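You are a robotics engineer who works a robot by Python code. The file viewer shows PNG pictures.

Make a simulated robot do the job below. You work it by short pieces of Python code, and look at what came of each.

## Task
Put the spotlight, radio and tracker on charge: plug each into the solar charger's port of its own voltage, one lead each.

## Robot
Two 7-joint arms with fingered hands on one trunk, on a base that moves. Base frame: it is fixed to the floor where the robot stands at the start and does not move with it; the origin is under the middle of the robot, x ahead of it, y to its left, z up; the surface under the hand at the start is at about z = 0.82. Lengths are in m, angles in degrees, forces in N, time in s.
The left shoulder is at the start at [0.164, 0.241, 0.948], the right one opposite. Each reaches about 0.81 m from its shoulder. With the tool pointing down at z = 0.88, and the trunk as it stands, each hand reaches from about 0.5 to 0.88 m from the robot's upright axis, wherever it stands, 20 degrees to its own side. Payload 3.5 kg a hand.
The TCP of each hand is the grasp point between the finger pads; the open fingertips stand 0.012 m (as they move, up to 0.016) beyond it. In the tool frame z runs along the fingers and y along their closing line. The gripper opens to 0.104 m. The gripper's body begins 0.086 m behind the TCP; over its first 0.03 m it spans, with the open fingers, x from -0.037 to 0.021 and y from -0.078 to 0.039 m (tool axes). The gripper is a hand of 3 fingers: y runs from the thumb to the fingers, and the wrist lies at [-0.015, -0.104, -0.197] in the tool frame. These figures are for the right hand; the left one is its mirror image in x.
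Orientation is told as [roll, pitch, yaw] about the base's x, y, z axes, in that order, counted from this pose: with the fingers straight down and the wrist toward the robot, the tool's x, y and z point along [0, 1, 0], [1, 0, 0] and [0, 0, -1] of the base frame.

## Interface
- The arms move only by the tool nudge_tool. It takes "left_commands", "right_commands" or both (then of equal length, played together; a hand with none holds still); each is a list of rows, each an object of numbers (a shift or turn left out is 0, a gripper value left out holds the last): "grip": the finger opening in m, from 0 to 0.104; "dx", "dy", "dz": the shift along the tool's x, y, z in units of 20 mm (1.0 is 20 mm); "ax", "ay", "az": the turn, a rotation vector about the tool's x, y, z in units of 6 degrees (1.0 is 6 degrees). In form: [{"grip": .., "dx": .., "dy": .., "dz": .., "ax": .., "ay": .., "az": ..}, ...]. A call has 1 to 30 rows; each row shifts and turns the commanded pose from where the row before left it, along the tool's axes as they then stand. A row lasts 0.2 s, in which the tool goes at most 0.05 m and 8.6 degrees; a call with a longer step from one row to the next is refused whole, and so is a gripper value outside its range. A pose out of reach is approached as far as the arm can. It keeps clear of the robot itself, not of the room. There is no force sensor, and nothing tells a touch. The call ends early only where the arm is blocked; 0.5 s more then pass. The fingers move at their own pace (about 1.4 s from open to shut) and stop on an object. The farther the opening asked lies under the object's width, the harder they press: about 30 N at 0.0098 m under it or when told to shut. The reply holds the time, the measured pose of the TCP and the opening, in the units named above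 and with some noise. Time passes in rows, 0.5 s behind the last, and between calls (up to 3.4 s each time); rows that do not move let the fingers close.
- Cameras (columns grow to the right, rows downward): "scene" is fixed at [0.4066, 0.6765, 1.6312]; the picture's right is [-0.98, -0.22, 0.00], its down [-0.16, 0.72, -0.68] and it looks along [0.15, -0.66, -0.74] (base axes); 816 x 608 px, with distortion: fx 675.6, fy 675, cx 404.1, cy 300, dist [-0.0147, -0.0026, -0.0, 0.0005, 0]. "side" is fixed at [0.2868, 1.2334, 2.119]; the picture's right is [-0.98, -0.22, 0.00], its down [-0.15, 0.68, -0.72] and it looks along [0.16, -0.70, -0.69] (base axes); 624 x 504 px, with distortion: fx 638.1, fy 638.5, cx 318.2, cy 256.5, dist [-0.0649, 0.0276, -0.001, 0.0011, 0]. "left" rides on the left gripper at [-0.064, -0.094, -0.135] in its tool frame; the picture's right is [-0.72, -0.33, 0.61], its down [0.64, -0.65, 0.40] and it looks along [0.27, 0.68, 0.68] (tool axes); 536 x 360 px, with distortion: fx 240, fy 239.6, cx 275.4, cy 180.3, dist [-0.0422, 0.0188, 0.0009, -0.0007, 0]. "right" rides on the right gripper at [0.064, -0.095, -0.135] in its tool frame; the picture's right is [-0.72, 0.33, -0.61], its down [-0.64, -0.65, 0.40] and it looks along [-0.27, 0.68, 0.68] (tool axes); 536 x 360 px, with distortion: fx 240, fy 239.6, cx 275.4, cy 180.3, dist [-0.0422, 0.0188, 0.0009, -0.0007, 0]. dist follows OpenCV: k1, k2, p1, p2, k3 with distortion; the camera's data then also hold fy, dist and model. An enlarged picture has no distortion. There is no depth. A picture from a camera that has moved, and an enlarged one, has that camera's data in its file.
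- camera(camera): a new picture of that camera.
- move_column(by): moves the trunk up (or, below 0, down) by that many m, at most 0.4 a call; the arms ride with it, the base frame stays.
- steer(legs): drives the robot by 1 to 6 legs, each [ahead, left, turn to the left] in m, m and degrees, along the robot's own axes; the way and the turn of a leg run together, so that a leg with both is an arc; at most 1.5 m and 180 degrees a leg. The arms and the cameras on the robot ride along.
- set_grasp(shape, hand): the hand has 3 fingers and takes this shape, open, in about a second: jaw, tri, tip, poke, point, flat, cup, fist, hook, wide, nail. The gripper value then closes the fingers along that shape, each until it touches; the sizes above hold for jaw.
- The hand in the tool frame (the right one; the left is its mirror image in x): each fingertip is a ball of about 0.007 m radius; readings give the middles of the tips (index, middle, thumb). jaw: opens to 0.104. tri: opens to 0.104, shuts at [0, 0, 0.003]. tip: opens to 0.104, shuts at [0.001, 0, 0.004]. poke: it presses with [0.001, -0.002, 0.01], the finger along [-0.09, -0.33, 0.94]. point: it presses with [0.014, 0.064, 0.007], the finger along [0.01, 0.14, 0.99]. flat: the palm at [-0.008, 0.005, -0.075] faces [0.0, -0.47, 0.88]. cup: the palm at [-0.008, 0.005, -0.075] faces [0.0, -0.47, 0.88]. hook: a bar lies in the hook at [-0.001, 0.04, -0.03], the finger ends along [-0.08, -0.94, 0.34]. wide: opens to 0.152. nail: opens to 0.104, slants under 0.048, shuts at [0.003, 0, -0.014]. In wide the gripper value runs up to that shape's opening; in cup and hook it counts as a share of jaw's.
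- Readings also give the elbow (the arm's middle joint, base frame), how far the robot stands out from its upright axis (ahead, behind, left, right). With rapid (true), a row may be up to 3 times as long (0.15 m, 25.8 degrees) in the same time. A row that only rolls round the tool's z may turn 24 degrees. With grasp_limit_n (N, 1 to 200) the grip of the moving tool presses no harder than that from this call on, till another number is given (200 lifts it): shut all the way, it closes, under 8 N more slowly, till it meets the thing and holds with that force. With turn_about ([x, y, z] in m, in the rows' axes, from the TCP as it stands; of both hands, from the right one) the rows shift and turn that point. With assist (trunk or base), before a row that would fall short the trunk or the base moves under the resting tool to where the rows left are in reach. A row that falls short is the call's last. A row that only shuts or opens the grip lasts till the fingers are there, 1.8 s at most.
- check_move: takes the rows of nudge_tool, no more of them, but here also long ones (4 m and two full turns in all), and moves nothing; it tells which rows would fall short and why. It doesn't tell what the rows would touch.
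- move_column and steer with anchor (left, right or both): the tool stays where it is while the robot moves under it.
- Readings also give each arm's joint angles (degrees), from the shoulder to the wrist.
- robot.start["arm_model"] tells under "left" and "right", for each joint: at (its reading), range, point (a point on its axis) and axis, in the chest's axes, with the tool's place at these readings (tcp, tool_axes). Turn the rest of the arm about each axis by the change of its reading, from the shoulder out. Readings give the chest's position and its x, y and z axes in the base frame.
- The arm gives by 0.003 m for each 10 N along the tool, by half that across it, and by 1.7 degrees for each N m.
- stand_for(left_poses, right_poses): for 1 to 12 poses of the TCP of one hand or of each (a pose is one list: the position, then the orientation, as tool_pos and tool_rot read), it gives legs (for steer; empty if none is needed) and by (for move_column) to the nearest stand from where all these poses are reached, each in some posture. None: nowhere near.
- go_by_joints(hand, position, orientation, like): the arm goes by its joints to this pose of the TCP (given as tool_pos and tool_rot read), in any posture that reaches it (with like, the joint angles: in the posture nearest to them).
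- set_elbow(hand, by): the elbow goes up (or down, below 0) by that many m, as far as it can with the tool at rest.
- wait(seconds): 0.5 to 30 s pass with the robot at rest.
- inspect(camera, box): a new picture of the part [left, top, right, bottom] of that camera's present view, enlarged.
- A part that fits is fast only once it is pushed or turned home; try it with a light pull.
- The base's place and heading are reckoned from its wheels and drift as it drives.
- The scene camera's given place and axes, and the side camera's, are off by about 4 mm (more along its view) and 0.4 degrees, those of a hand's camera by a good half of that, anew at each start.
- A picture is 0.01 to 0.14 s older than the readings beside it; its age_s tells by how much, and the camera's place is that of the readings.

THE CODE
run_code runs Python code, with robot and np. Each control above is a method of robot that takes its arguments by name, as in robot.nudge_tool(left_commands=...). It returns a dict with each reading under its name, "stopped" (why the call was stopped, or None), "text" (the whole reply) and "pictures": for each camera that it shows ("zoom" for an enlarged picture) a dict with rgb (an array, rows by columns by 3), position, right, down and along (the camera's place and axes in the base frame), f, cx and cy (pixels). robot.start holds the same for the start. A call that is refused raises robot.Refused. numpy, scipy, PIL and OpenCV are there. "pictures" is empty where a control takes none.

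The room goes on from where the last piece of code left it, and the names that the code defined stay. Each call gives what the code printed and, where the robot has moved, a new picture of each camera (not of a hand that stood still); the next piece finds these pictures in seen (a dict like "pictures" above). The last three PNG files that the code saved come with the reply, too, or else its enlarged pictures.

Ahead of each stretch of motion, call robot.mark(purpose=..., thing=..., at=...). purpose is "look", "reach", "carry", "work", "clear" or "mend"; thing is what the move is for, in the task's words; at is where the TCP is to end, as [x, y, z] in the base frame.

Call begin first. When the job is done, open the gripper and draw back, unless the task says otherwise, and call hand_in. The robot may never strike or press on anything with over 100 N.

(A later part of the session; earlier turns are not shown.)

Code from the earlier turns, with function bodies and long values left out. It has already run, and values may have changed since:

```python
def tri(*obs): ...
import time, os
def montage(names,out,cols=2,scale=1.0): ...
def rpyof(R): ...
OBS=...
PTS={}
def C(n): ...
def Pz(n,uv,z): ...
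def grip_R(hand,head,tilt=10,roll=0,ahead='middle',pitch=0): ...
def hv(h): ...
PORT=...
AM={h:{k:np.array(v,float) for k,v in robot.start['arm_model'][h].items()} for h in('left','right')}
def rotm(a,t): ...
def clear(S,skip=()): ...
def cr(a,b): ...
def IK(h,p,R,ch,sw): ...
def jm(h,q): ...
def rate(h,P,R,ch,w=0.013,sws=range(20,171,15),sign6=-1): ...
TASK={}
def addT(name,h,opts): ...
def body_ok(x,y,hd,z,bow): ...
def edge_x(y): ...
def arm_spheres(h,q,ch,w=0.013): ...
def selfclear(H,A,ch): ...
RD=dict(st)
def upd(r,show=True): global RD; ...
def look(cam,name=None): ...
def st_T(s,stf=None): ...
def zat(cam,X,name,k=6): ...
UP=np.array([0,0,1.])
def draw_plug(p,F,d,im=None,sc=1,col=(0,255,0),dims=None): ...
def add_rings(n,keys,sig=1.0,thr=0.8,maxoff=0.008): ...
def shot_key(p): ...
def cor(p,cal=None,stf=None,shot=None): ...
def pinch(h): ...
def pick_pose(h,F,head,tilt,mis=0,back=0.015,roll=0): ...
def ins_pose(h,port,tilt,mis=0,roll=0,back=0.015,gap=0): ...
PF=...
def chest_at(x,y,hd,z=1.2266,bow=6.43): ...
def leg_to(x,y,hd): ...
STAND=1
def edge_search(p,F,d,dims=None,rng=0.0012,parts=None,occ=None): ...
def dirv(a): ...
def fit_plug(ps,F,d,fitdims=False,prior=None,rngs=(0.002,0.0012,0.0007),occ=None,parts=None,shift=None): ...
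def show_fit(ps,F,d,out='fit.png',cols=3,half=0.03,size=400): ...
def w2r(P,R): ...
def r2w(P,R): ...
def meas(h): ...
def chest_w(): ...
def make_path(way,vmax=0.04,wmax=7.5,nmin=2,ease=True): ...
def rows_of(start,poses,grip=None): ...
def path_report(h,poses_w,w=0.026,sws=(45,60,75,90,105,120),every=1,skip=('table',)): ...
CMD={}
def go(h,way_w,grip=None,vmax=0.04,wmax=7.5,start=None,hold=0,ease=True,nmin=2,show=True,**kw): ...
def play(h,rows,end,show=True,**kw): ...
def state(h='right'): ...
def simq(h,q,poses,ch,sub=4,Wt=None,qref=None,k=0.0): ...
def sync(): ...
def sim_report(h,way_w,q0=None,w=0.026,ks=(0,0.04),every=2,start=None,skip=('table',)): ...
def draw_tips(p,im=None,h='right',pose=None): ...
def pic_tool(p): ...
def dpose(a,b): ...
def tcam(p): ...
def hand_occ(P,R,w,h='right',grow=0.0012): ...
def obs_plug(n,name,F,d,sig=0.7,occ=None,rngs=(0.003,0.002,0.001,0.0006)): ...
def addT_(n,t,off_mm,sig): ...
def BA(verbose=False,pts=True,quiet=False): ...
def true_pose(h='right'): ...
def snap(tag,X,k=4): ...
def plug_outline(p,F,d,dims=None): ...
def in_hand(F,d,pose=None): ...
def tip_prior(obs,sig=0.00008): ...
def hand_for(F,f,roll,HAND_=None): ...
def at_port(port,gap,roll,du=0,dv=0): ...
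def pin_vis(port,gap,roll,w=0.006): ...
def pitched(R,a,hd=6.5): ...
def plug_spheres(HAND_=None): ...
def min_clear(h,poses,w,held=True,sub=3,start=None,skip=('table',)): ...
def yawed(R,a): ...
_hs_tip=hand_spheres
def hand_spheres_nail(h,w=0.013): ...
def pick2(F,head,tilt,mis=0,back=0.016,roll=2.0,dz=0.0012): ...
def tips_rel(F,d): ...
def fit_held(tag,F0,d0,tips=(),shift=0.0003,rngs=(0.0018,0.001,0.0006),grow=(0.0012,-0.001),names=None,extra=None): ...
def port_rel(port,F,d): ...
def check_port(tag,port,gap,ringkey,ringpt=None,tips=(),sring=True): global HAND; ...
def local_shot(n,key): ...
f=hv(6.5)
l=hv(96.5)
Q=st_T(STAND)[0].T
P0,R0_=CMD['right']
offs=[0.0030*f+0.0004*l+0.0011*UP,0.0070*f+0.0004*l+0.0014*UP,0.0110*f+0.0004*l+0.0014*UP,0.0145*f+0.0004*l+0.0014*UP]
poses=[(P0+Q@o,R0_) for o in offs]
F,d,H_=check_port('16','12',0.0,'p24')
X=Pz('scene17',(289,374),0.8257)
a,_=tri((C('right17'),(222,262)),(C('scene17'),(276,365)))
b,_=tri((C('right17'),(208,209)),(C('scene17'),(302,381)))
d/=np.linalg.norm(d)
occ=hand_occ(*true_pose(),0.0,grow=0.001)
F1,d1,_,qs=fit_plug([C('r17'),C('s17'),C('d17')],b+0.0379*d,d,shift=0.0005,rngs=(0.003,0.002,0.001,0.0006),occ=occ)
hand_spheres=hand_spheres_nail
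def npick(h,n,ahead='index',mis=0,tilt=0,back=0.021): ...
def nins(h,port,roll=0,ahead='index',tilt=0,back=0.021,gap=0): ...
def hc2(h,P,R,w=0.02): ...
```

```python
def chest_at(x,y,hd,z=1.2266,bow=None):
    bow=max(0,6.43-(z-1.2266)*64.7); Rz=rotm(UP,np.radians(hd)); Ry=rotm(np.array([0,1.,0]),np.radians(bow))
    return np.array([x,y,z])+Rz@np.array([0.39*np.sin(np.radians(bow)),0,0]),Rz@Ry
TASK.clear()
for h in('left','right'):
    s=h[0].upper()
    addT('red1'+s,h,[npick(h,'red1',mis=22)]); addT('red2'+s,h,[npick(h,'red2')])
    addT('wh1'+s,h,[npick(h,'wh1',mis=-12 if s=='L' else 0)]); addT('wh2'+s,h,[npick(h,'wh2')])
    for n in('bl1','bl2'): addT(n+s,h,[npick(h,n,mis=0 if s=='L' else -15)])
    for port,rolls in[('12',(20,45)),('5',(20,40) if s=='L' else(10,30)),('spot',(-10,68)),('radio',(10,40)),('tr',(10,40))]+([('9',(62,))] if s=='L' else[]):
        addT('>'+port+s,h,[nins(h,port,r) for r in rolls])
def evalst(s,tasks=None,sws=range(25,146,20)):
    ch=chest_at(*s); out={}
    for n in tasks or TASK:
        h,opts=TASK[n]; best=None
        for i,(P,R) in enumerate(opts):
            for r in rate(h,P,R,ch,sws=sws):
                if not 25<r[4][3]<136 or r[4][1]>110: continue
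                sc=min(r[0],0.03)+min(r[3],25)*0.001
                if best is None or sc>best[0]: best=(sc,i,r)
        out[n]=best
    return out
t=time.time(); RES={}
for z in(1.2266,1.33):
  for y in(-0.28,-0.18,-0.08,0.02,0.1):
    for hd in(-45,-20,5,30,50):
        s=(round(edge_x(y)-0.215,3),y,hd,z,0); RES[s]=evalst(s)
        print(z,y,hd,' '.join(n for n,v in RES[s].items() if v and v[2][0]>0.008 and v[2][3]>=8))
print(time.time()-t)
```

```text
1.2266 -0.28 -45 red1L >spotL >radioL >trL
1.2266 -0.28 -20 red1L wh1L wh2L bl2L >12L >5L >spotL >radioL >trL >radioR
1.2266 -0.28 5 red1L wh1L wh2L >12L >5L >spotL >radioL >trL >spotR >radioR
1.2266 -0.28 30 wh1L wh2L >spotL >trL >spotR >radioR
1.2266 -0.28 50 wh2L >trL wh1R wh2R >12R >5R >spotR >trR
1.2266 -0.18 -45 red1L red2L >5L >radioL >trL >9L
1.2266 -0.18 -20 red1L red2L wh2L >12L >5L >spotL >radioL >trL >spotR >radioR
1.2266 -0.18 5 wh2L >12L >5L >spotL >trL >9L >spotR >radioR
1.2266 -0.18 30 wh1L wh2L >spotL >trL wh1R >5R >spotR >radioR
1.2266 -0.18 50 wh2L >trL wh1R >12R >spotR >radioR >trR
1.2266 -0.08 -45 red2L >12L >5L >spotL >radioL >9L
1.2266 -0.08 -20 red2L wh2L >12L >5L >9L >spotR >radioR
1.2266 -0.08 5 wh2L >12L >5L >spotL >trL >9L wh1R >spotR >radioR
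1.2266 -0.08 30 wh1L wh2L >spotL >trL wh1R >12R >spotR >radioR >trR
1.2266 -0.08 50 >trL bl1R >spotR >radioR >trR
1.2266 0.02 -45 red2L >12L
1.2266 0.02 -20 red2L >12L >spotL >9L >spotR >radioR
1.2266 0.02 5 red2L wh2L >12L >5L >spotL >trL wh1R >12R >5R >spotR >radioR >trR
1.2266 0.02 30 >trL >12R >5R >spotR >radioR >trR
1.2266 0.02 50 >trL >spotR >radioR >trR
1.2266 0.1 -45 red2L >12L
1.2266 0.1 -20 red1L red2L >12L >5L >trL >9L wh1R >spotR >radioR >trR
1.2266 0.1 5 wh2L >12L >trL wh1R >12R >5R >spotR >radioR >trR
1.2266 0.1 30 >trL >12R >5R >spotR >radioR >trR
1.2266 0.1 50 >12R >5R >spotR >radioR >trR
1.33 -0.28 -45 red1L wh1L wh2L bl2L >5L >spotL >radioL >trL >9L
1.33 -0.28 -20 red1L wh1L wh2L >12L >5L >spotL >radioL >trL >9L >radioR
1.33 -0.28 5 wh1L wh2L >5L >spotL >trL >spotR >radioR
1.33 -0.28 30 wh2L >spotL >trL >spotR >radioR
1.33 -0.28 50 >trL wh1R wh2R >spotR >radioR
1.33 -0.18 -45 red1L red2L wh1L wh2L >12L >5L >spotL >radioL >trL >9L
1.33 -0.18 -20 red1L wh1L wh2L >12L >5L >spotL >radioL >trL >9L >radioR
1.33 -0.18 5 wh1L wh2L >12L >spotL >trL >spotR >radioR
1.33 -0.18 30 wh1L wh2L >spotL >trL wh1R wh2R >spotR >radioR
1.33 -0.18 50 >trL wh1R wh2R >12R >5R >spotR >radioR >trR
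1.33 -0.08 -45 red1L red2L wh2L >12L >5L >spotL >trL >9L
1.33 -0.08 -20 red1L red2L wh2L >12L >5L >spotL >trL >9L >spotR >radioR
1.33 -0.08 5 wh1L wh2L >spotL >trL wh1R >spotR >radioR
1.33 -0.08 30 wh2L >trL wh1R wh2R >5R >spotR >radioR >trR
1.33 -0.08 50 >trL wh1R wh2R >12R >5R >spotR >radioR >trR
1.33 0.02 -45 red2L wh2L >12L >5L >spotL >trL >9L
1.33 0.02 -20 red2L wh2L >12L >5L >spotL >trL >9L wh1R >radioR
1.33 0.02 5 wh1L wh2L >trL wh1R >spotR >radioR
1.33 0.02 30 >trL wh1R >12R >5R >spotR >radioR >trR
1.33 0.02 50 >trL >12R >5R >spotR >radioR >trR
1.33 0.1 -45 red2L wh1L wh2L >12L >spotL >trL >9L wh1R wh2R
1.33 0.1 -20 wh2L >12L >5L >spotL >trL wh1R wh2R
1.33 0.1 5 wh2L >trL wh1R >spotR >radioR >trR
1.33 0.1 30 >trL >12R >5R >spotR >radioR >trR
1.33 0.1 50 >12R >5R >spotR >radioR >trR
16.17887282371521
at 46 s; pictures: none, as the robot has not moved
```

```python
LT=['red1L','red2L','>12L','>spotL','wh1L','wh2L','>9L','>radioL','bl1L','bl2L','>5L','>trL']
def show(s,tasks):
    o=evalst(s,tasks,range(25,146,10)); print(np.round(s[:4],2),'%.0f'%(body_ok(*s)*1000),' '.join('%s:%s'%(n[:-1],'--' if not v else '%.0f/%d/e%d/s%d'%(v[2][0]*1000,v[2][3],v[2][4][3],v[2][2])) for n,v in o.items()))
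for z in(1.2266,1.32):
  for y in(-0.1,-0.17,-0.24,-0.31):
    for hd in(-35,-50,-65,-80):
        x=edge_x(y)-0.215
        if y<-0.28: x-=0.02
        show((x,y,hd,z,0),LT)
```

```text
[  0.16  -0.1  -35.     1.23] 54 red1:31/5/e109/s115 red2:30/29/e83/s95 >12:36/35/e109/s125 >spot:22/6/e90/s135 wh1:8/8/e134/s65 wh2:-- >9:36/20/e109/s115 >radio:41/13/e78/s105 bl1:-- bl2:-- >5:35/11/e113/s105 >tr:--
[  0.16  -0.1  -50.     1.23] 54 red1:-4/9/e116/s105 red2:59/18/e83/s145 >12:-28/22/e110/s65 >spot:16/10/e106/s125 wh1:-- wh2:-- >9:47/29/e115/s125 >radio:33/25/e98/s95 bl1:-- bl2:28/9/e48/s135 >5:47/14/e119/s115 >tr:--
[  0.16  -0.1  -65.     1.23] 54 red1:17/7/e117/s25 red2:-25/27/e74/s55 >12:-25/17/e104/s65 >spot:9/18/e119/s115 wh1:-- wh2:-- >9:-30/27/e115/s55 >radio:39/31/e113/s95 bl1:26/3/e60/s135 bl2:-- >5:-33/19/e120/s65 >tr:--
[  0.16  -0.1  -80.     1.23] 54 red1:38/15/e112/s25 red2:-30/30/e56/s35 >12:-30/14/e107/s65 >spot:28/15/e129/s135 wh1:-- wh2:-- >9:-23/23/e108/s55 >radio:39/18/e126/s95 bl1:-- bl2:-17/3/e82/s85 >5:-8/5/e113/s45 >tr:--
[  0.16  -0.17 -35.     1.23] 54 red1:44/5/e110/s135 red2:45/43/e73/s145 >12:37/39/e102/s135 >spot:44/9/e135/s25 wh1:10/10/e134/s85 wh2:-- >9:37/35/e109/s125 >radio:67/23/e97/s115 bl1:-- bl2:25/15/e39/s125 >5:38/21/e113/s115 >tr:64/11/e133/s65
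[  0.16  -0.17 -50.     1.23] 54 red1:37/8/e115/s135 red2:-27/33/e69/s55 >12:-26/20/e100/s65 >spot:6/17/e119/s115 wh1:16/5/e135/s85 wh2:-- >9:-31/26/e112/s55 >radio:37/30/e114/s95 bl1:27/4/e58/s115 bl2:-15/5/e69/s85 >5:36/10/e120/s115 >tr:38/7/e124/s75
[  0.16  -0.17 -65.     1.23] 54 red1:40/15/e113/s25 red2:-31/34/e55/s35 >12:-30/15/e108/s65 >spot:6/14/e130/s115 wh1:-- wh2:-- >9:-5/7/e108/s35 >radio:40/17/e127/s95 bl1:-- bl2:-- >5:-6/5/e114/s45 >tr:-47/3/e111/s45
[  0.16  -0.17 -80.     1.23] 54 red1:33/22/e104/s25 red2:-- >12:11/6/e96/s25 >spot:-- wh1:-- wh2:-- >9:17/4/e99/s35 >radio:11/12/e117/s115 bl1:-16/4/e86/s85 bl2:2/3/e91/s95 >5:29/10/e114/s65 >tr:--
[  0.17  -0.24 -35.     1.23] 54 red1:30/14/e108/s135 red2:2/12/e57/s125 >12:33/36/e105/s125 >spot:36/10/e134/s25 wh1:17/6/e130/s85 wh2:24/6/e133/s85 >9:41/34/e105/s135 >radio:54/27/e113/s105 bl1:20/11/e51/s105 bl2:29/8/e62/s135 >5:46/35/e109/s125 >tr:66/16/e120/s65
[  0.17  -0.24 -50.     1.23] 54 red1:41/16/e110/s25 red2:-39/43/e48/s35 >12:-19/3/e104/s35 >spot:38/10/e134/s55 wh1:-- wh2:-- >9:-4/7/e105/s35 >radio:36/17/e127/s95 bl1:-13/5/e75/s85 bl2:-18/5/e82/s85 >5:-4/6/e110/s45 >tr:39/12/e108/s65
[  0.17  -0.24 -65.     1.23] 54 red1:31/23/e104/s25 red2:-- >12:13/7/e96/s25 >spot:34/10/e128/s75 wh1:-- wh2:-- >9:20/4/e99/s35 >radio:10/16/e119/s115 bl1:-16/4/e88/s85 bl2:-21/4/e93/s85 >5:32/11/e114/s65 >tr:41/4/e93/s75
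[  0.17  -0.24 -80.     1.23] 54 red1:36/21/e93/s45 red2:-- >12:31/14/e81/s25 >spot:-- wh1:-- wh2:-- >9:28/16/e85/s55 >radio:30/14/e130/s125 bl1:8/6/e94/s95 bl2:22/3/e97/s105 >5:37/15/e105/s65 >tr:18/4/e72/s55
[  0.16  -0.31 -35.     1.23] 37 red1:42/22/e98/s145 red2:-- >12:38/39/e92/s135 >spot:36/18/e126/s45 wh1:-- wh2:-- >9:30/24/e93/s135 >radio:49/22/e122/s105 bl1:19/12/e61/s105 bl2:29/10/e69/s125 >5:34/30/e105/s115 >tr:57/18/e126/s55
[  0.16  -0.31 -50.     1.23] 37 red1:33/24/e97/s25 red2:-- >12:15/9/e88/s25 >spot:35/20/e124/s65 wh1:-- wh2:-- >9:20/6/e91/s35 >radio:51/9/e135/s105 bl1:26/5/e80/s105 bl2:29/5/e85/s115 >5:31/15/e107/s75 >tr:28/17/e117/s25
[  0.16  -0.31 -65.     1.23] 37 red1:36/30/e90/s45 red2:-- >12:31/15/e77/s25 >spot:32/12/e116/s75 wh1:-- wh2:-- >9:29/16/e81/s55 >radio:8/9/e128/s115 bl1:26/6/e90/s105 bl2:29/6/e93/s115 >5:36/16/e101/s65 >tr:60/16/e70/s55
[  0.16  -0.31 -80.     1.23] 37 red1:27/23/e75/s55 red2:-- >12:42/22/e55/s35 >spot:30/4/e103/s85 wh1:13/5/e90/s85 wh2:-- >9:48/15/e63/s55 >radio:-- bl1:20/5/e93/s135 bl2:-7/7/e94/s95 >5:51/17/e72/s55 >tr:62/9/e34/s45
[  0.16  -0.1  -35.     1.32] 54 red1:30/9/e84/s115 red2:34/43/e56/s115 >12:32/40/e90/s115 >spot:46/35/e109/s25 wh1:8/18/e110/s65 wh2:25/25/e116/s65 >9:40/33/e87/s115 >radio:64/7/e46/s25 bl1:-- bl2:-- >5:43/15/e92/s105 >tr:48/16/e128/s55
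[  0.16  -0.1  -50.     1.32] 54 red1:33/7/e95/s115 red2:59/25/e62/s145 >12:54/12/e95/s145 >spot:43/27/e117/s25 wh1:9/22/e117/s75 wh2:27/18/e121/s75 >9:40/31/e96/s115 >radio:64/14/e72/s105 bl1:-- bl2:-- >5:42/15/e102/s105 >tr:29/9/e135/s65
[  0.16  -0.1  -65.     1.32] 54 red1:39/4/e99/s125 red2:18/5/e58/s115 >12:-16/7/e103/s85 >spot:44/22/e121/s55 wh1:16/13/e118/s75 wh2:25/12/e121/s75 >9:-11/22/e100/s25 >radio:65/27/e91/s105 bl1:-- bl2:-- >5:34/11/e106/s95 >tr:--
[  0.16  -0.1  -80.     1.32] 54 red1:33/19/e98/s25 red2:9/3/e42/s115 >12:-11/15/e99/s25 >spot:24/24/e106/s125 wh1:17/9/e116/s85 wh2:24/3/e118/s95 >9:13/17/e97/s25 >radio:57/29/e105/s95 bl1:16/16/e39/s75 bl2:29/7/e53/s145 >5:37/8/e107/s35 >tr:--
[  0.16  -0.17 -35.     1.32] 54 red1:32/11/e87/s125 red2:38/41/e43/s145 >12:43/28/e84/s135 >spot:40/32/e112/s25 wh1:10/25/e112/s85 wh2:27/25/e116/s85 >9:45/44/e87/s125 >radio:76/9/e73/s115 bl1:-- bl2:-- >5:33/26/e93/s105 >tr:45/20/e120/s55
[  0.16  -0.17 -50.     1.32] 54 red1:32/11/e94/s125 red2:44/25/e47/s145 >12:62/16/e98/s145 >spot:40/26/e118/s45 wh1:17/12/e115/s75 wh2:24/13/e119/s75 >9:26/10/e94/s115 >radio:68/23/e91/s105 bl1:-- bl2:-- >5:82/17/e100/s145 >tr:38/10/e115/s75
[  0.16  -0.17 -65.     1.32] 54 red1:35/24/e96/s25 red2:32/8/e35/s145 >12:-8/16/e97/s25 >spot:37/17/e120/s65 wh1:18/9/e114/s85 wh2:22/9/e116/s85 >9:15/17/e95/s25 >radio:56/28/e105/s95 bl1:14/17/e39/s75 bl2:28/9/e52/s95 >5:38/9/e106/s35 >tr:-20/9/e106/s25
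[  0.16  -0.17 -80.     1.32] 54 red1:37/20/e92/s25 red2:-- >12:13/20/e90/s25 >spot:29/28/e115/s135 wh1:14/4/e108/s95 wh2:-- >9:36/13/e89/s25 >radio:55/27/e117/s95 bl1:22/9/e60/s85 bl2:28/6/e67/s95 >5:36/18/e104/s55 >tr:-47/5/e92/s35
[  0.17  -0.24 -35.     1.32] 54 red1:23/25/e86/s25 red2:-- >12:44/25/e88/s125 >spot:36/27/e113/s25 wh1:17/18/e110/s85 wh2:17/24/e113/s145 >9:34/43/e84/s125 >radio:74/19/e90/s115 bl1:-- bl2:-- >5:42/36/e91/s115 >tr:64/22/e109/s55
[  0.17  -0.24 -50.     1.32] 54 red1:38/29/e91/s25 red2:-- >12:60/8/e91/s145 >spot:36/24/e116/s55 wh1:18/10/e111/s85 wh2:22/9/e113/s85 >9:18/17/e89/s25 >radio:63/28/e105/s105 bl1:8/21/e30/s85 bl2:28/14/e46/s95 >5:77/16/e96/s145 >tr:34/13/e102/s65
[  0.17  -0.24 -65.     1.32] 54 red1:36/26/e90/s25 red2:-- >12:15/21/e87/s25 >spot:19/24/e115/s125 wh1:-- wh2:24/4/e108/s95 >9:26/19/e87/s35 >radio:53/27/e117/s95 bl1:20/11/e59/s85 bl2:28/8/e67/s95 >5:35/20/e102/s65 >tr:31/5/e89/s75
[  0.17  -0.24 -80.     1.32] 54 red1:30/23/e83/s35 red2:-- >12:32/26/e77/s25 >spot:30/24/e120/s145 wh1:-- wh2:-- >9:28/24/e78/s55 >radio:26/29/e109/s115 bl1:20/11/e71/s85 bl2:28/9/e76/s95 >5:36/22/e97/s55 >tr:1/4/e71/s55
[  0.16  -0.31 -35.     1.32] 37 red1:42/33/e76/s25 red2:-- >12:44/20/e74/s135 >spot:34/27/e107/s35 wh1:18/15/e101/s95 wh2:23/14/e105/s85 >9:25/33/e72/s125 >radio:74/18/e100/s115 bl1:-- bl2:-- >5:34/37/e86/s95 >tr:62/24/e94/s55
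[  0.16  -0.31 -50.     1.32] 37 red1:37/37/e80/s25 red2:-- >12:17/24/e76/s25 >spot:34/26/e108/s55 wh1:14/3/e101/s95 wh2:24/4/e103/s95 >9:27/21/e75/s35 >radio:64/23/e113/s105 bl1:8/21/e44/s85 bl2:27/18/e53/s95 >5:36/24/e92/s65 >tr:61/22/e84/s55
[  0.16  -0.31 -65.     1.32] 37 red1:31/34/e76/s35 red2:-- >12:33/29/e69/s25 >spot:33/14/e104/s75 wh1:11/5/e94/s75 wh2:-- >9:30/26/e70/s55 >radio:30/24/e107/s115 bl1:14/17/e64/s85 bl2:28/15/e69/s95 >5:41/24/e79/s55 >tr:61/21/e68/s35
[  0.16  -0.31 -80.     1.32] 37 red1:32/25/e65/s55 red2:-- >12:43/25/e52/s35 >spot:31/8/e95/s85 wh1:18/4/e83/s25 wh2:25/3/e83/s85 >9:49/23/e55/s45 >radio:39/27/e117/s125 bl1:14/15/e73/s95 bl2:27/19/e75/s95 >5:53/25/e67/s45 >tr:62/14/e38/s45
at 46 s; pictures: none, as the robot has not moved
```

```python
for tilt in(15,20,25,30): print('red1',tilt,[(m,hc2('right',*npick('right','red1','middle',m,tilt,0.019),0.024)) for m in(0,10,15,20,25,30)])
ch=chest_w()
for tilt,m in[(20,20),(25,15),(25,25)]:
    P,R=npick('right','red1','middle',m,tilt,0.019); print(tilt,m,[(r[2],round(r[0]*1000),r[1],r[3],int(r[4][5])) for r in rate('right',P,R,ch,sws=range(85,166,10))])
for tilt in(15,20,25):
    print('tilt',tilt)
    for port,rolls in[('12',(-10,0,10,20)),('spot',(-15,0,30,60)),('9',(50,60,70)),('5',(25,35,45))]:
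        print('   ',port,[(r,hc2('right',*ins_pose('right',port,tilt,0,r,back=0.020),0.010)) for r in rolls])
    for n in('bl1','bl2'): print('   ',n,[(m,hc2('right',*npick('right',n,'middle',m,tilt,0.02),0.024)) for m in(-40,-30,-20,20,25,30,35,40)])
```

```text
red1 15 [(0, '-9ch15'), (10, '-5ch15'), (15, '-2ch15'), (20, '0ch15'), (25, '3ch15'), (30, '6ch38')]
red1 20 [(0, '-8ch15'), (10, '-3ch15'), (15, '-0ch15'), (20, '2ch15'), (25, '5ch15'), (30, '8ch15')]
red1 25 [(0, '-6ch15'), (10, '-1ch15'), (15, '2ch15'), (20, '5ch15'), (25, '8ch15'), (30, '10ch15')]
red1 30 [(0, '-16a343'), (10, '1ch15'), (15, '4ch15'), (20, '7ch15'), (25, '10ch15'), (30, '13ch15')]
20 20 [(85, -43, 'head', 29, -37), (95, -39, 'head', 29, -31), (105, -17, 'head', 29, -27), (115, 4, 'head', 29, -24), (135, 39, 'head', 3, -24), (145, 46, 'a3', 7, -27), (155, 47, 'a3', 8, -32), (165, 46, 'a3', 7, -37)]
25 15 [(85, -30, 'head', 26, -40), (95, -37, 'head', 26, -37), (105, -21, 'head', 26, -35), (115, 2, 'head', 26, -34), (125, 22, 'head', 3, -35), (145, 26, 'a3', 3, -39), (155, 24, 'a3', 5, -42), (165, 23, 'a3', 4, -47)]
25 25 [(85, -38, 'head', 29, -34), (95, -42, 'head', 29, -29), (105, -24, 'head', 29, -26), (115, -3, 'head', 29, -23), (145, 44, 'a3', 6, -30), (155, 44, 'a3', 7, -35), (165, 44, 'a3', 6, -40)]
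tilt 15
    12 [(-10, '1ch15'), (0, '1ch15'), (10, '1ch15'), (20, '1ch15')]
    spot [(-15, '2spot15'), (0, '2spot15'), (30, '2spot15'), (60, '2spot15')]
    9 [(50, '-2spot22'), (60, '2ch15'), (70, '2ch15')]
    5 [(25, '1ch15'), (35, '1ch15'), (45, '1ch15')]
    bl1 [(-40, '-32rant43'), (-30, '-29rant43'), (-20, '-15rant43'), (20, '12radio41'), (25, '23radio41'), (30, '27spot5'), (35, '28spot5'), (40, '29spot5')]
    bl2 [(-40, '4rant43'), (-30, '-4rant43'), (-20, '-4rant43'), (20, '11radio41'), (25, '11spot9'), (30, '10spot8'), (35, '10spot7'), (40, '8spot6')]
tilt 20
    12 [(-10, '3ch15'), (0, '3ch15'), (10, '3ch15'), (20, '3ch15')]
    spot [(-15, '4spot15'), (0, '4spot15'), (30, '4spot15'), (60, '4spot15')]
    9 [(50, '-3spot22'), (60, '3spot22'), (70, '4ch15')]
    5 [(25, '3ch15'), (35, '3ch15'), (45, '3ch15')]
    bl1 [(-40, '-27rant43'), (-30, '-38rant43'), (-20, '-30rant43'), (20, '1radio41'), (25, '13radio41'), (30, '26radio41'), (35, '28spot5'), (40, '30spot5')]
    bl2 [(-40, '6spot36'), (-30, '-2rant43'), (-20, '-10rant43'), (20, '-0radio41'), (25, '7spot9'), (30, '7spot8'), (35, '7spot7'), (40, '6spot6')]
tilt 25
    12 [(-10, '5ch15'), (0, '5ch15'), (10, '5ch15'), (20, '5ch15')]
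    spot [(-15, '6spot15'), (0, '6spot15'), (30, '6spot15'), (60, '6spot15')]
    9 [(50, '-3spot22'), (60, '3spot22'), (70, '6ch15')]
    5 [(25, '5ch15'), (35, '5ch15'), (45, '5ch15')]
    bl1 [(-40, '-16rant43'), (-30, '-36rant43'), (-20, '-44rant43'), (20, '-7radio41'), (25, '5radio41'), (30, '18radio41'), (35, '28spot5'), (40, '30spot5')]
    bl2 [(-40, '-2spot36'), (-30, '2spot35'), (-20, '-12rant43'), (20, '-8radio41'), (25, '4radio41'), (30, '5spot8'), (35, '5spot7'), (40, '4spot6')]
at 46 s; pictures: none, as the robot has not moved
```

```python
def table(s,tasks,sws=range(30,151,20)):
    ch=chest_at(*s)
    for n in tasks:
        h,opts=TASK[n]
        for i,(P,R) in enumerate(opts):
            out=''
            for sw in sws:
                qs=[q for q in IK(h,P,R,ch,sw) if q[5]<0 and q[1]<=90]
                if not qs: out+=' | --'; continue
                q=qs[0]; H,A=arm_spheres(h,q,ch); rg=AM[h]['range']; m=np.minimum(q-rg[:,0],rg[:,1]-q)
                out+=' | %d c%.0f s%.0f j%.0f(%d) %d,%d,%d'%(sw,clear(A)[0]*1000,selfclear(H,A,ch)*1000,m[[0,1,2,3,5]].min(),[1,2,3,4,6][m[[0,1,2,3,5]].argmin()],q[4],q[5],q[6])
            print(n,i,out)
for s in[(0.16,-0.14,-30,1.2266),(0.16,-0.14,-30,1.32)]:
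    print(s); table(s,LT,sws=(50,80,110,140))
```

```text
(0.16, -0.14, -30, 1.2266)
red1L 0  | 50 c-40 s216 j-4(6) 7,-119,117 | 80 c-40 s275 j5(6) 35,-109,142 | 110 c7 s279 j23(6) 55,-91,160 | 140 c52 s280 j-16(3) 70,-69,171
red2L 0  | 50 c-29 s246 j21(6) 6,-94,91 | 80 c-2 s290 j27(6) 30,-88,109 | 110 c23 s317 j40(6) 51,-75,124 | 140 c49 s319 j-27(3) 70,-58,134
>12L 0  | 50 c-44 s237 j-1(6) 32,-116,120 | 80 c-36 s300 j16(6) 54,-98,140 | 110 c24 s318 j-59(1) 70,-76,151 | 140 c62 s299 j-22(3) 83,-51,158
>12L 1  | 50 c-47 s233 j13(6) 54,-102,111 | 80 c-24 s290 j31(1) 72,-80,122 | 110 c13 s320 j-14(1) 88,-56,126 | 140 c46 s315 j-8(1) 110,-32,120
>spotL 0  | 50 c-13 s153 j-30(6) 48,-145,-173 | 80 c-45 s200 j-10(6) 78,-124,-159 | 110 c-8 s205 j13(6) 99,-102,-159 | 140 c27 s176 j2(3) 118,-80,-166
>spotL 1  | 50 c16 s158 j13(4) 49,-74,154 | 80 c-18 s160 j13(4) 50,-52,174 | 110 c-25 s154 j13(4) 38,-32,-156 | 140 c30 s167 j-18(3) -4,-23,-96
wh1L 0  | 50 c12 s110 j-10(6) 61,-124,-125 | 80 c4 s110 j12(4) 76,-98,-114 | 110 c-24 s110 j12(4) 85,-70,-110 | 140 c-25 s110 j-23(3) 96,-41,-111
wh2L 0  | 50 c26 s81 j-5(6) 60,-119,-118 | 80 c24 s81 j7(4) 72,-93,-106 | 110 c12 s81 j7(4) 79,-65,-99 | 140 c-22 s81 j-23(3) 85,-36,-95
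>9L 0  | 50 c-32 s227 j29(6) 62,-85,131 | 80 c-37 s293 j37(4) 77,-62,140 | 110 c16 s306 j37(4) 92,-37,143 | 140 c60 s293 j-26(3) 127,-14,123
>radioL 0  | 50 c65 s126 j3(6) 44,-112,172 | 80 c66 s136 j7(2) 74,-104,177 | 110 c85 s138 j5(2) 103,-95,177 | 140 c95 s132 j-0(2) 131,-87,173
>radioL 1  | 50 c-10 s145 j17(6) 47,-97,-172 | 80 c-12 s183 j35(6) 69,-80,-161 | 110 c51 s184 j30(3) 89,-60,-157 | 140 c76 s156 j6(3) 115,-40,-163
bl1L 0  | -- | -- | -- | --
bl2L 0  | -- | -- | -- | --
>5L 0  | 50 c-34 s228 j-5(6) 36,-120,141 | 80 c-35 s283 j14(6) 59,-101,159 | 110 c38 s291 j27(3) 76,-78,168 | 140 c40 s264 j-18(3) 92,-53,171
>5L 1  | 50 c-38 s236 j10(6) 49,-104,135 | 80 c-32 s297 j32(6) 66,-83,148 | 110 c35 s303 j25(3) 80,-58,156 | 140 c75 s286 j-31(3) 95,-33,157
>trL 0  | 50 c71 s57 j-7(4) 1,-113,99 | 80 c62 s136 j-7(4) 16,-108,130 | 110 c65 s136 j-10(1) 27,-96,159 | 140 c66 s139 j-52(1) 31,-82,-175
>trL 1  | 50 c71 s36 j4(4) 44,-110,82 | 80 c70 s126 j4(4) 55,-88,101 | 110 c67 s201 j-17(1) 59,-63,117 | 140 c60 s232 j-44(1) 54,-38,137
(0.16, -0.14, -30, 1.32)
red1L 0  | 50 c-37 s191 j13(6) 5,-102,121 | 80 c-43 s247 j19(6) 30,-95,141 | 110 c13 s270 j33(6) 52,-82,156 | 140 c51 s264 j6(3) 72,-64,165
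red2L 0  | 50 c-33 s234 j40(6) 3,-75,98 | 80 c-17 s263 j43(6) 27,-71,110 | 110 c13 s281 j43(4) 51,-64,120 | 140 c37 s284 j39(3) 76,-53,126
>12L 0  | 50 c-37 s217 j15(6) 25,-100,120 | 80 c-13 s277 j28(6) 47,-87,138 | 110 c32 s302 j46(6) 65,-68,150 | 140 c62 s292 j-5(3) 82,-47,156
>12L 1  | 50 c-37 s221 j28(6) 47,-87,106 | 80 c-18 s278 j45(6) 67,-69,117 | 110 c20 s311 j60(4) 86,-49,123 | 140 c48 s311 j-2(3) 112,-28,117
>spotL 0  | 50 c14 s109 j-12(6) 32,-126,169 | 80 c-1 s150 j1(6) 64,-114,-177 | 110 c11 s168 j17(6) 90,-98,-173 | 140 c32 s164 j-0(3) 115,-82,-177
>spotL 1  | 50 c28 s163 j36(4) 47,-60,144 | 80 c-5 s175 j36(4) 50,-41,165 | 110 c-9 s171 j36(4) 38,-22,-160 | 140 c32 s180 j-3(3) -17,-17,-83
wh1L 0  | 50 c13 s135 j4(6) 53,-111,-134 | 80 c4 s134 j26(6) 71,-88,-122 | 110 c-17 s134 j35(4) 87,-64,-118 | 140 c-15 s135 j2(3) 105,-39,-121
wh2L 0  | 50 c26 s110 j9(6) 53,-105,-125 | 80 c26 s110 j30(4) 69,-82,-113 | 110 c12 s110 j30(4) 82,-57,-107 | 140 c-10 s110 j4(3) 98,-31,-107
>9L 0  | 50 c-29 s205 j43(6) 59,-72,121 | 80 c-31 s262 j61(4) 77,-53,129 | 110 c22 s286 j59(3) 99,-32,130 | 140 c59 s279 j3(3) 147,-14,102
>radioL 0  | -- | -- | -- | --
>radioL 1  | 50 c44 s106 j23(2) 43,-79,173 | 80 c45 s139 j26(2) 68,-67,-177 | 110 c74 s153 j22(2) 93,-54,-175 | 140 c80 s151 j1(3) 124,-40,178
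bl1L 0  | -- | -- | -- | --
bl2L 0  | -- | -- | -- | --
>5L 0  | 50 c-36 s199 j12(6) 29,-103,137 | 80 c-2 s252 j26(6) 52,-89,153 | 110 c36 s271 j41(3) 72,-70,162 | 140 c38 s258 j-1(3) 92,-50,165
>5L 1  | 50 c-40 s212 j26(6) 42,-89,129 | 80 c-13 s270 j43(6) 61,-72,142 | 110 c46 s291 j52(3) 78,-51,151 | 140 c76 s279 j-3(3) 98,-30,152
>trL 0  | 50 c64 s99 j13(4) -2,-102,115 | 80 c62 s136 j13(4) 13,-99,143 | 110 c66 s137 j13(4) 26,-89,170 | 140 c56 s141 j13(4) 33,-75,-165
>trL 1  | 50 c71 s48 j20(4) 32,-93,85 | 80 c68 s149 j8(1) 43,-76,107 | 110 c63 s234 j-7(1) 47,-57,127 | 140 c61 s229 j-27(1) 41,-37,154
at 46 s; pictures: none, as the robot has not moved
```

```python
def span(n,ch,sign6=1,sws=range(30,151,10)):
    h,opts=TASK[n]; best=[]
    for i,(P,R) in enumerate(opts):
        ok=[]
        for sw in sws:
            for q in IK(h,P,R,ch,sw):
                if q[5]*sign6>0 and jm(h,q)>5 and 28<q[3]<135 and q[1]<=100:
                    H,A=arm_spheres(h,q,ch)
                    if clear(A)[0]>0.012 and selfclear(H,A,ch)>0.02: ok.append(sw); break
        if len(ok)>len(best): best=ok
    return best
def fmt(ok): return '-' if not ok else '%d-%d(%d)'%(ok[0]//10,ok[-1]//10,len(ok))
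RT=['red1R','red2R','>12R','>spotR','wh1R','wh2R','>radioR','bl1R','bl2R','>5R','>trR']
t=time.time()
print('now',' '.join('%s:%s'%(n[:-1],fmt(span(n,chest_w()))) for n in RT))
for z in(1.2266,1.33):
  for y in(-0.05,-0.15,-0.23,-0.31):
    for hd in(-15,-35,-55,-75):
        x=edge_x(y)-0.215-(0.02 if y<-0.28 else 0); ch=chest_at(x,y,hd,z)
        print(z,y,hd,' '.join('%s:%s'%(n[:-1],fmt(span(n,ch))) for n in LT))
print(time.time()-t)
```

```text
now red1:9-13(5) red2:- >12:9-12(4) >spot:5-8(4) wh1:- wh2:- >radio:3-8(6) bl1:- bl2:- >5:10-12(3) >tr:12-13(2)
1.2266 -0.05 -15 red1:12-13(2) red2:7-13(7) >12:8-12(5) >spot:13-13(1) wh1:- wh2:5-7(3) >9:11-13(3) >radio:- bl1:- bl2:- >5:10-13(4) >tr:-
1.2266 -0.05 -35 red1:11-12(2) red2:7-14(8) >12:9-12(4) >spot:13-13(1) wh1:- wh2:- >9:10-12(3) >radio:3-14(8) bl1:- bl2:- >5:9-12(4) >tr:-
1.2266 -0.05 -55 red1:13-14(2) red2:9-9(1) >12:- >spot:13-13(1) wh1:- wh2:- >9:- >radio:7-13(7) bl1:- bl2:12-14(3) >5:10-12(3) >tr:-
1.2266 -0.05 -75 red1:- red2:- >12:- >spot:12-12(1) wh1:- wh2:- >9:- >radio:9-13(5) bl1:10-13(4) bl2:10-13(4) >5:- >tr:-
1.2266 -0.15 -15 red1:12-13(2) red2:10-13(4) >12:11-12(2) >spot:13-13(1) wh1:- wh2:6-10(5) >9:12-12(1) >radio:3-13(10) bl1:- bl2:- >5:10-13(4) >tr:-
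1.2266 -0.15 -35 red1:12-12(1) red2:11-15(5) >12:12-12(1) >spot:3-6(4) wh1:- wh2:- >9:12-12(1) >radio:8-14(7) bl1:- bl2:- >5:10-11(2) >tr:-
1.2266 -0.15 -55 red1:- red2:- >12:- >spot:12-12(1) wh1:- wh2:- >9:- >radio:9-13(5) bl1:10-13(4) bl2:10-13(4) >5:- >tr:-
1.2266 -0.15 -75 red1:- red2:- >12:- >spot:8-8(1) wh1:- wh2:- >9:- >radio:9-11(3) bl1:10-13(4) bl2:10-12(3) >5:- >tr:-
1.2266 -0.23 -15 red1:- red2:14-14(1) >12:12-12(1) >spot:3-8(6) wh1:- wh2:8-12(5) >9:12-12(1) >radio:3-14(8) bl1:- bl2:- >5:10-12(3) >tr:5-8(4)
1.2266 -0.23 -35 red1:13-13(1) red2:15-15(1) >12:- >spot:3-10(8) wh1:9-9(1) wh2:9-9(1) >9:- >radio:9-14(6) bl1:11-13(3) bl2:11-13(3) >5:10-12(3) >tr:5-7(3)
1.2266 -0.23 -55 red1:- red2:- >12:- >spot:6-8(3) wh1:- wh2:- >9:- >radio:9-12(4) bl1:10-13(4) bl2:10-13(4) >5:- >tr:7-7(1)
1.2266 -0.23 -75 red1:8-8(1) red2:- >12:- >spot:- wh1:- wh2:- >9:4-5(2) >radio:- bl1:10-14(5) bl2:10-15(5) >5:5-7(3) >tr:-
1.2266 -0.31 -15 red1:- red2:- >12:12-12(1) >spot:3-11(9) wh1:9-13(5) wh2:9-13(4) >9:- >radio:8-14(7) bl1:- bl2:- >5:10-12(3) >tr:5-8(4)
1.2266 -0.31 -35 red1:14-14(1) red2:- >12:- >spot:3-9(7) wh1:9-9(1) wh2:- >9:- >radio:9-13(5) bl1:10-13(4) bl2:11-13(3) >5:6-10(2) >tr:6-8(3)
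1.2266 -0.31 -55 red1:8-9(2) red2:- >12:- >spot:6-8(3) wh1:- wh2:- >9:4-5(2) >radio:12-12(1) bl1:10-13(4) bl2:11-12(2) >5:5-8(4) >tr:4-7(4)
1.2266 -0.31 -75 red1:7-8(2) red2:- >12:4-7(4) >spot:8-8(1) wh1:- wh2:- >9:4-8(5) >radio:12-12(1) bl1:10-10(1) bl2:- >5:3-7(5) >tr:3-7(5)
1.33 -0.05 -15 red1:13-13(1) red2:- >12:10-13(4) >spot:3-13(5) wh1:- wh2:3-9(7) >9:11-13(3) >radio:- bl1:- bl2:- >5:8-13(6) >tr:3-13(11)
1.33 -0.05 -35 red1:11-14(4) red2:8-15(8) >12:9-13(5) >spot:3-4(2) wh1:- wh2:3-8(6) >9:10-13(4) >radio:- bl1:- bl2:- >5:9-13(5) >tr:8-13(6)
1.33 -0.05 -55 red1:10-14(5) red2:9-15(7) >12:9-15(5) >spot:3-5(3) wh1:- wh2:4-9(6) >9:10-14(5) >radio:3-13(11) bl1:- bl2:- >5:9-13(5) >tr:15-15(1)
1.33 -0.05 -75 red1:11-11(1) red2:- >12:- >spot:5-15(4) wh1:7-9(3) wh2:8-9(2) >9:- >radio:4-14(11) bl1:- bl2:- >5:9-15(2) >tr:-
1.33 -0.15 -15 red1:13-14(2) red2:- >12:11-14(4) >spot:3-13(7) wh1:5-5(1) wh2:5-11(7) >9:11-14(4) >radio:- bl1:- bl2:- >5:9-13(5) >tr:3-13(11)
1.33 -0.15 -35 red1:11-14(4) red2:12-15(4) >12:10-13(4) >spot:3-7(5) wh1:6-6(1) wh2:5-11(7) >9:11-14(4) >radio:3-13(11) bl1:- bl2:- >5:9-13(5) >tr:6-8(3)
1.33 -0.15 -55 red1:12-15(4) red2:12-15(4) >12:- >spot:4-15(6) wh1:7-9(3) wh2:7-10(4) >9:11-11(1) >radio:5-13(9) bl1:- bl2:- >5:9-14(6) >tr:8-8(1)
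1.33 -0.15 -75 red1:- red2:- >12:- >spot:12-13(2) wh1:9-9(1) wh2:- >9:3-3(1) >radio:7-13(7) bl1:7-14(8) bl2:8-15(8) >5:6-6(1) >tr:-
1.33 -0.23 -15 red1:13-14(2) red2:- >12:11-13(3) >spot:3-13(10) wh1:6-10(5) wh2:6-13(8) >9:12-14(3) >radio:3-13(11) bl1:- bl2:- >5:9-13(5) >tr:3-15(10)
1.33 -0.23 -35 red1:12-14(3) red2:- >12:11-14(4) >spot:3-13(8) wh1:7-10(4) wh2:7-14(8) >9:11-14(4) >radio:4-13(10) bl1:- bl2:- >5:9-13(5) >tr:3-8(6)
1.33 -0.23 -55 red1:12-12(1) red2:- >12:- >spot:5-9(5) wh1:8-9(2) wh2:8-9(2) >9:3-3(1) >radio:7-13(7) bl1:- bl2:8-14(7) >5:5-15(5) >tr:8-8(1)
1.33 -0.23 -75 red1:- red2:- >12:- >spot:13-14(2) wh1:- wh2:- >9:3-6(4) >radio:4-13(7) bl1:8-15(8) bl2:9-15(7) >5:3-7(5) >tr:-
1.33 -0.31 -15 red1:12-14(3) red2:- >12:11-14(4) >spot:3-13(11) wh1:7-14(8) wh2:7-14(8) >9:3-14(4) >radio:3-13(11) bl1:- bl2:- >5:5-14(10) >tr:3-15(10)
1.33 -0.31 -35 red1:12-15(4) red2:- >12:11-14(4) >spot:3-14(12) wh1:7-15(9) wh2:7-11(5) >9:3-15(5) >radio:3-13(11) bl1:- bl2:- >5:5-13(9) >tr:3-8(6)
1.33 -0.31 -55 red1:9-11(3) red2:- >12:- >spot:5-9(5) wh1:- wh2:8-9(2) >9:3-6(4) >radio:3-12(8) bl1:- bl2:9-15(7) >5:3-9(7) >tr:3-8(6)
1.33 -0.31 -75 red1:9-9(1) red2:- >12:5-8(4) >spot:14-15(2) wh1:- wh2:9-9(1) >9:3-9(7) >radio:4-13(10) bl1:9-15(7) bl2:9-15(7) >5:3-8(6) >tr:3-8(6)
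12.69895601272583
at 46 s; pictures: none, as the robot has not moved
```

```python
for y in(0.14,0.11,0.08):
    for hd in(48,60,75,90):
        ch=chest_at(edge_x(y)-0.205,y,hd); print(y,hd,'%.0f'%(body_ok(edge_x(y)-0.205,y,hd,1.2266,0)*1000),' '.join('%s:%s'%(n[:-1],fmt(span(n,ch))) for n in RT[:4]))
LT2=[n for n in LT if n not in('red1L','red2L')]
for z in(1.27,1.30,1.34):
  for y in(-0.24,-0.28,-0.32):
    for hd in(-30,-40,-50,-62):
        x=edge_x(y)-0.205-(0.02 if y<-0.30 else 0); ch=chest_at(x,y,hd,z)
        print(z,y,hd,'%.0f'%(body_ok(x,y,hd,z,0)*1000),' '.join('%s:%s'%(n[:-1],fmt(span(n,ch))) for n in LT2))
```

```text
0.14 48 19 red1:9-13(5) red2:- >12:9-12(4) >spot:5-8(4)
0.14 60 19 red1:9-12(4) red2:11-14(4) >12:9-12(4) >spot:6-8(3)
0.14 75 19 red1:10-13(4) red2:10-13(4) >12:5-8(4) >spot:6-8(3)
0.14 90 19 red1:9-9(1) red2:10-12(3) >12:5-7(3) >spot:6-8(3)
0.11 48 38 red1:9-13(5) red2:- >12:9-12(4) >spot:5-8(4)
0.11 60 38 red1:9-12(4) red2:13-14(2) >12:9-11(3) >spot:6-8(3)
0.11 75 38 red1:9-13(4) red2:10-13(4) >12:9-9(1) >spot:6-8(3)
0.11 90 38 red1:9-9(1) red2:10-13(4) >12:5-8(4) >spot:6-8(3)
0.08 48 44 red1:9-13(5) red2:- >12:9-12(4) >spot:5-8(4)
0.08 60 44 red1:9-12(4) red2:- >12:9-11(3) >spot:6-8(3)
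0.08 75 44 red1:9-12(4) red2:10-13(4) >12:9-9(1) >spot:6-8(3)
0.08 90 44 red1:9-9(1) red2:10-13(4) >12:5-8(4) >spot:6-8(3)
1.27 -0.24 -30 44 >12:11-13(3) >spot:3-9(7) wh1:8-10(3) wh2:8-10(3) >9:12-12(1) >radio:7-13(7) bl1:- bl2:10-14(5) >5:10-12(3) >tr:4-8(5)
1.27 -0.24 -40 44 >12:- >spot:3-15(9) wh1:8-9(2) wh2:8-9(2) >9:14-15(2) >radio:8-13(6) bl1:9-13(5) bl2:10-14(5) >5:10-13(3) >tr:5-8(4)
1.27 -0.24 -50 44 >12:- >spot:6-8(3) wh1:- wh2:- >9:- >radio:8-13(6) bl1:9-14(6) bl2:10-13(4) >5:5-5(1) >tr:7-8(2)
1.27 -0.24 -62 44 >12:- >spot:12-12(1) wh1:- wh2:9-9(1) >9:3-4(2) >radio:3-12(5) bl1:9-13(5) bl2:10-13(4) >5:5-7(3) >tr:-
1.27 -0.28 -30 30 >12:12-14(3) >spot:3-14(11) wh1:8-10(3) wh2:8-9(2) >9:12-14(3) >radio:3-13(7) bl1:- bl2:10-14(5) >5:10-12(3) >tr:4-8(5)
1.27 -0.28 -40 30 >12:- >spot:4-9(6) wh1:9-9(1) wh2:- >9:- >radio:8-13(6) bl1:9-14(6) bl2:10-13(4) >5:5-15(4) >tr:4-8(5)
1.27 -0.28 -50 30 >12:- >spot:6-8(3) wh1:- wh2:- >9:3-3(1) >radio:3-12(5) bl1:9-13(5) bl2:10-13(4) >5:5-7(3) >tr:4-8(5)
1.27 -0.28 -62 30 >12:- >spot:13-13(1) wh1:- wh2:- >9:3-5(3) >radio:3-12(6) bl1:9-13(5) bl2:10-13(4) >5:3-7(5) >tr:3-8(3)
1.27 -0.32 -30 23 >12:11-14(4) >spot:3-15(11) wh1:9-15(3) wh2:9-9(1) >9:14-14(1) >radio:3-12(7) bl1:- bl2:10-14(5) >5:5-13(7) >tr:4-8(5)
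1.27 -0.32 -40 23 >12:- >spot:3-9(7) wh1:9-9(1) wh2:9-9(1) >9:3-15(3) >radio:8-13(6) bl1:9-13(5) bl2:10-13(4) >5:5-10(6) >tr:3-8(6)
1.27 -0.32 -50 23 >12:- >spot:5-8(4) wh1:- wh2:- >9:3-5(3) >radio:3-12(7) bl1:9-13(5) bl2:10-13(4) >5:5-9(5) >tr:3-7(5)
1.27 -0.32 -62 23 >12:5-5(1) >spot:7-8(2) wh1:- wh2:- >9:3-8(6) >radio:8-12(2) bl1:10-13(4) bl2:10-13(4) >5:3-8(6) >tr:3-7(5)
1.3 -0.24 -30 44 >12:12-15(3) >spot:3-9(7) wh1:7-10(4) wh2:7-14(8) >9:12-13(2) >radio:6-13(8) bl1:- bl2:- >5:10-12(3) >tr:3-8(6)
1.3 -0.24 -40 44 >12:15-15(1) >spot:3-10(8) wh1:8-10(3) wh2:8-9(2) >9:12-15(3) >radio:7-13(7) bl1:- bl2:9-14(6) >5:10-13(4) >tr:6-8(3)
1.3 -0.24 -50 44 >12:- >spot:5-9(5) wh1:8-9(2) wh2:8-9(2) >9:- >radio:8-13(6) bl1:8-14(7) bl2:9-14(6) >5:5-10(2) >tr:7-8(2)
1.3 -0.24 -62 44 >12:- >spot:12-13(2) wh1:8-9(2) wh2:9-9(1) >9:3-4(2) >radio:3-12(5) bl1:9-14(6) bl2:9-14(6) >5:5-7(3) >tr:-
1.3 -0.28 -30 30 >12:11-14(4) >spot:3-14(12) wh1:8-12(5) wh2:8-11(4) >9:12-13(2) >radio:7-13(7) bl1:- bl2:- >5:5-12(4) >tr:3-8(6)
1.3 -0.28 -40 30 >12:- >spot:3-10(8) wh1:8-9(2) wh2:8-9(2) >9:3-15(2) >radio:8-13(6) bl1:9-12(4) bl2:9-14(6) >5:5-14(6) >tr:3-8(6)
1.3 -0.28 -50 30 >12:- >spot:6-9(4) wh1:8-9(2) wh2:8-9(2) >9:3-4(2) >radio:8-13(6) bl1:9-14(6) bl2:9-14(6) >5:5-9(4) >tr:3-8(6)
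1.3 -0.28 -62 30 >12:- >spot:13-13(1) wh1:- wh2:9-9(1) >9:3-5(3) >radio:3-12(6) bl1:9-14(6) bl2:9-14(6) >5:5-8(4) >tr:3-8(3)
1.3 -0.32 -30 23 >12:11-14(4) >spot:3-14(12) wh1:8-12(5) wh2:8-10(3) >9:3-14(4) >radio:3-13(8) bl1:- bl2:- >5:5-12(8) >tr:3-8(6)
1.3 -0.32 -40 23 >12:15-15(1) >spot:3-10(8) wh1:8-9(2) wh2:8-9(2) >9:3-15(3) >radio:3-12(7) bl1:- bl2:9-14(6) >5:5-14(9) >tr:3-8(6)
1.3 -0.32 -50 23 >12:- >spot:5-9(5) wh1:9-9(1) wh2:8-9(2) >9:3-5(3) >radio:3-12(7) bl1:9-14(6) bl2:9-14(6) >5:5-9(5) >tr:3-8(6)
1.3 -0.32 -62 23 >12:5-5(1) >spot:13-14(2) wh1:- wh2:8-9(2) >9:3-8(6) >radio:3-12(7) bl1:9-14(6) bl2:9-14(6) >5:3-8(6) >tr:3-7(5)
1.34 -0.24 -30 44 >12:11-15(5) >spot:3-13(9) wh1:7-10(4) wh2:6-14(9) >9:11-14(4) >radio:3-13(11) bl1:- bl2:- >5:9-13(5) >tr:3-8(6)
1.34 -0.24 -40 44 >12:11-15(3) >spot:3-15(11) wh1:7-11(5) wh2:7-15(8) >9:11-15(5) >radio:5-13(9) bl1:- bl2:- >5:5-13(6) >tr:6-8(3)
1.34 -0.24 -50 44 >12:- >spot:5-15(7) wh1:7-10(4) wh2:7-9(3) >9:3-3(1) >radio:6-13(8) bl1:- bl2:8-14(7) >5:5-15(6) >tr:7-8(2)
1.34 -0.24 -62 44 >12:- >spot:7-9(3) wh1:9-9(1) wh2:9-9(1) >9:3-4(2) >radio:7-13(7) bl1:7-15(9) bl2:8-15(8) >5:6-9(4) >tr:8-8(1)
1.34 -0.28 -30 30 >12:10-14(5) >spot:3-13(11) wh1:7-12(6) wh2:7-15(9) >9:12-14(3) >radio:3-13(11) bl1:- bl2:- >5:5-13(6) >tr:3-8(6)
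1.34 -0.28 -40 30 >12:10-15(3) >spot:3-15(13) wh1:7-12(6) wh2:7-10(4) >9:3-15(5) >radio:6-13(8) bl1:- bl2:6-14(9) >5:5-13(8) >tr:3-8(6)
1.34 -0.28 -50 30 >12:- >spot:5-9(5) wh1:8-9(2) wh2:7-9(3) >9:3-4(2) >radio:7-13(7) bl1:9-12(4) bl2:8-14(7) >5:6-15(6) >tr:3-8(6)
1.34 -0.28 -62 30 >12:- >spot:12-14(3) wh1:- wh2:9-9(1) >9:3-6(4) >radio:7-13(7) bl1:8-15(8) bl2:8-15(8) >5:3-8(6) >tr:3-8(3)
1.34 -0.32 -30 23 >12:11-14(4) >spot:3-14(12) wh1:7-15(9) wh2:7-15(9) >9:3-15(5) >radio:3-13(11) bl1:- bl2:- >5:5-13(9) >tr:3-9(7)
1.34 -0.32 -40 23 >12:13-15(3) >spot:3-15(11) wh1:7-11(5) wh2:7-10(4) >9:3-15(6) >radio:3-12(9) bl1:- bl2:6-14(9) >5:5-14(10) >tr:3-8(6)
1.34 -0.32 -50 23 >12:10-10(1) >spot:4-9(6) wh1:- wh2:7-9(3) >9:3-11(5) >radio:6-13(8) bl1:- bl2:8-15(8) >5:3-10(8) >tr:3-8(6)
1.34 -0.32 -62 23 >12:5-9(2) >spot:7-9(3) wh1:- wh2:8-9(2) >9:3-10(8) >radio:4-13(9) bl1:8-14(7) bl2:8-15(8) >5:3-9(7) >tr:3-8(6)
at 46 s; pictures: none, as the robot has not moved
```

```python
PF['red2']=(PTS['red2c']+0.01*hv(5.1),5.1)
G2=npick('right','red2','middle',0,20,0.019); print(G2[0],hc2('right',*G2,0.024))
hand_spheres=_hs_tip
cur=true_pose(); print(cur[0],rpyof(cur[1]))
mid1=(np.array([0.684,0.175,0.880]),grip_R('right',8,9,-3)); mid2=(np.array([0.705,0.255,0.880]),grip_R('right',8,12,0)); H2=(G2[0]+[0.004,0,0.06],G2[1])
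way=[mid1,mid2,H2]; poses=make_path([cur]+way,0.03,6); print(min_clear('right',poses,0.0,False,start=cur))
q=sim_report('right',way,w=0.0,every=2,start=cur); hand_spheres=hand_spheres_nail; q=sim_report('right',[G2],q,w=0.024,every=3)
```

```text
[0.7346 0.371  0.8179] 25tr41
[0.699  0.1475 0.87  ] [-14.088   -7.3046 100.8483]
3ch15 6ch15 9ch12 6ch25 7ch25 27ch26 49mast41 50mast41 57a341 58tr41 58tr41
0 [0.695  0.152  0.8724] hand 5 ch15  | sw112 c31head s277 j34(4) | sw112 c31head s277 j34(4)
2 [0.6894 0.2056 0.88  ] hand 8 ch22  | sw105 c59head s266 j36(4) | sw105 c60head s266 j36(4)
4 [0.7104 0.2743 0.8799] hand 46 ch26  | sw101 c66head s289 j45(4) | sw102 c71head s289 j45(4)
6 [0.7303 0.3434 0.8786] hand 58 a341  | sw98 c82head s269 j50(3) | sw101 c87a1 s269 j46(3)
8 [0.7386 0.371  0.8779] hand 58 tr41  | sw97 c85a1 s259 j51(3) | sw100 c86mast s259 j47(3)
0 [0.738  0.371  0.8695] hand 51 tr41  | sw100 c85a1 s258 j46(3) | sw101 c85a1 s258 j46(3)
3 [0.7346 0.371  0.8179] hand 21 tr41  | sw102 c64ch s249 j46(3) | sw103 c64ch s249 j45(3)
at 46 s; pictures: none, as the robot has not moved
```

```python
hand_spheres=_hs_tip
mid0=(np.array([0.684,0.156,0.877]),grip_R('right',9,11,-6)); mid1=(np.array([0.683,0.205,0.880]),grip_R('right',8,9,-3)); mid2=(np.array([0.708,0.27,0.880]),grip_R('right',7,13,0))
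way=[mid0,mid1,mid2,H2]; poses=make_path([cur]+way,0.03,6); print(min_clear('right',poses,0.0,False,start=cur))
robot.mark(purpose='reach',thing='second plug of the red lead',at=[float(v) for v in w2r(*G2)[0]])
r=go('right',way,start=w2r(*cur),vmax=0.03,wmax=6); state()
r=upd(robot.set_grasp(shape='nail',hand='right'),False); hand_spheres=hand_spheres_nail; print(RD['right_fingertips'])
r=go('right',[(G2[0]+[0.002,0,0.032],G2[1])],grip={0:0.024},vmax=0.007,hold=1); state()
snap('18',PTS['red2c']+[0,0,0.02],3); 
montage([draw_tips(C(n),draw_plug(C(n),PF['red2'][0],hv(5.1)),pose=true_pose()) for n in('r18','s18','d18')],'m.png')
```

```text
4ch15 9ch15 12ch12 13ch25 13ch25 28ch26 46mast41 48mast41 56a341 58tr41 58tr41
rows 11 t 48.1 stopped None | err mm [ 0.3  0.5 -1.5] deg [-0.33  0.18  0.34] | w 0.0003 tips [[0.0018, 0.0033, 0.0035], [-0.0101, -0.0023, -0.0593], [0.0003, -0.0072, 0.0032]]
q [82.1, 48.4, -97.3, 82.8, 64.6, -32.2, -4.8] swivel 98 chest [0.1581, 0.119, 1.2241] base [0.1274, 0.0888, 48.1]
clear hand (0.0583, 'tr', 41) arm (0.0866, 'a1', 16)
[[-0.001, 0.0525, 0.0038], [-0.009, -0.0042, -0.0513], [0.0002, -0.0554, 0.003]]
rows 8 t 51.2 stopped None | err mm [-0.9  0.8 -0.6] deg [-0.33  0.18  0.34] | w 0.0236 tips [[0.0033, 0.0179, -0.014], [-0.0086, -0.0041, -0.049], [0.0023, -0.0206, -0.0158]]
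q [79.7, 46.6, -99.0, 79.8, 62.6, -28.4, -3.5] swivel 100 chest [0.1575, 0.1196, 1.2252] base [0.1274, 0.0889, 48.1]
clear hand (0.037, 'tr', 41) arm (0.0789, 'a1', 16)
at 51 s; pictures: scene, right, side, m.png
```

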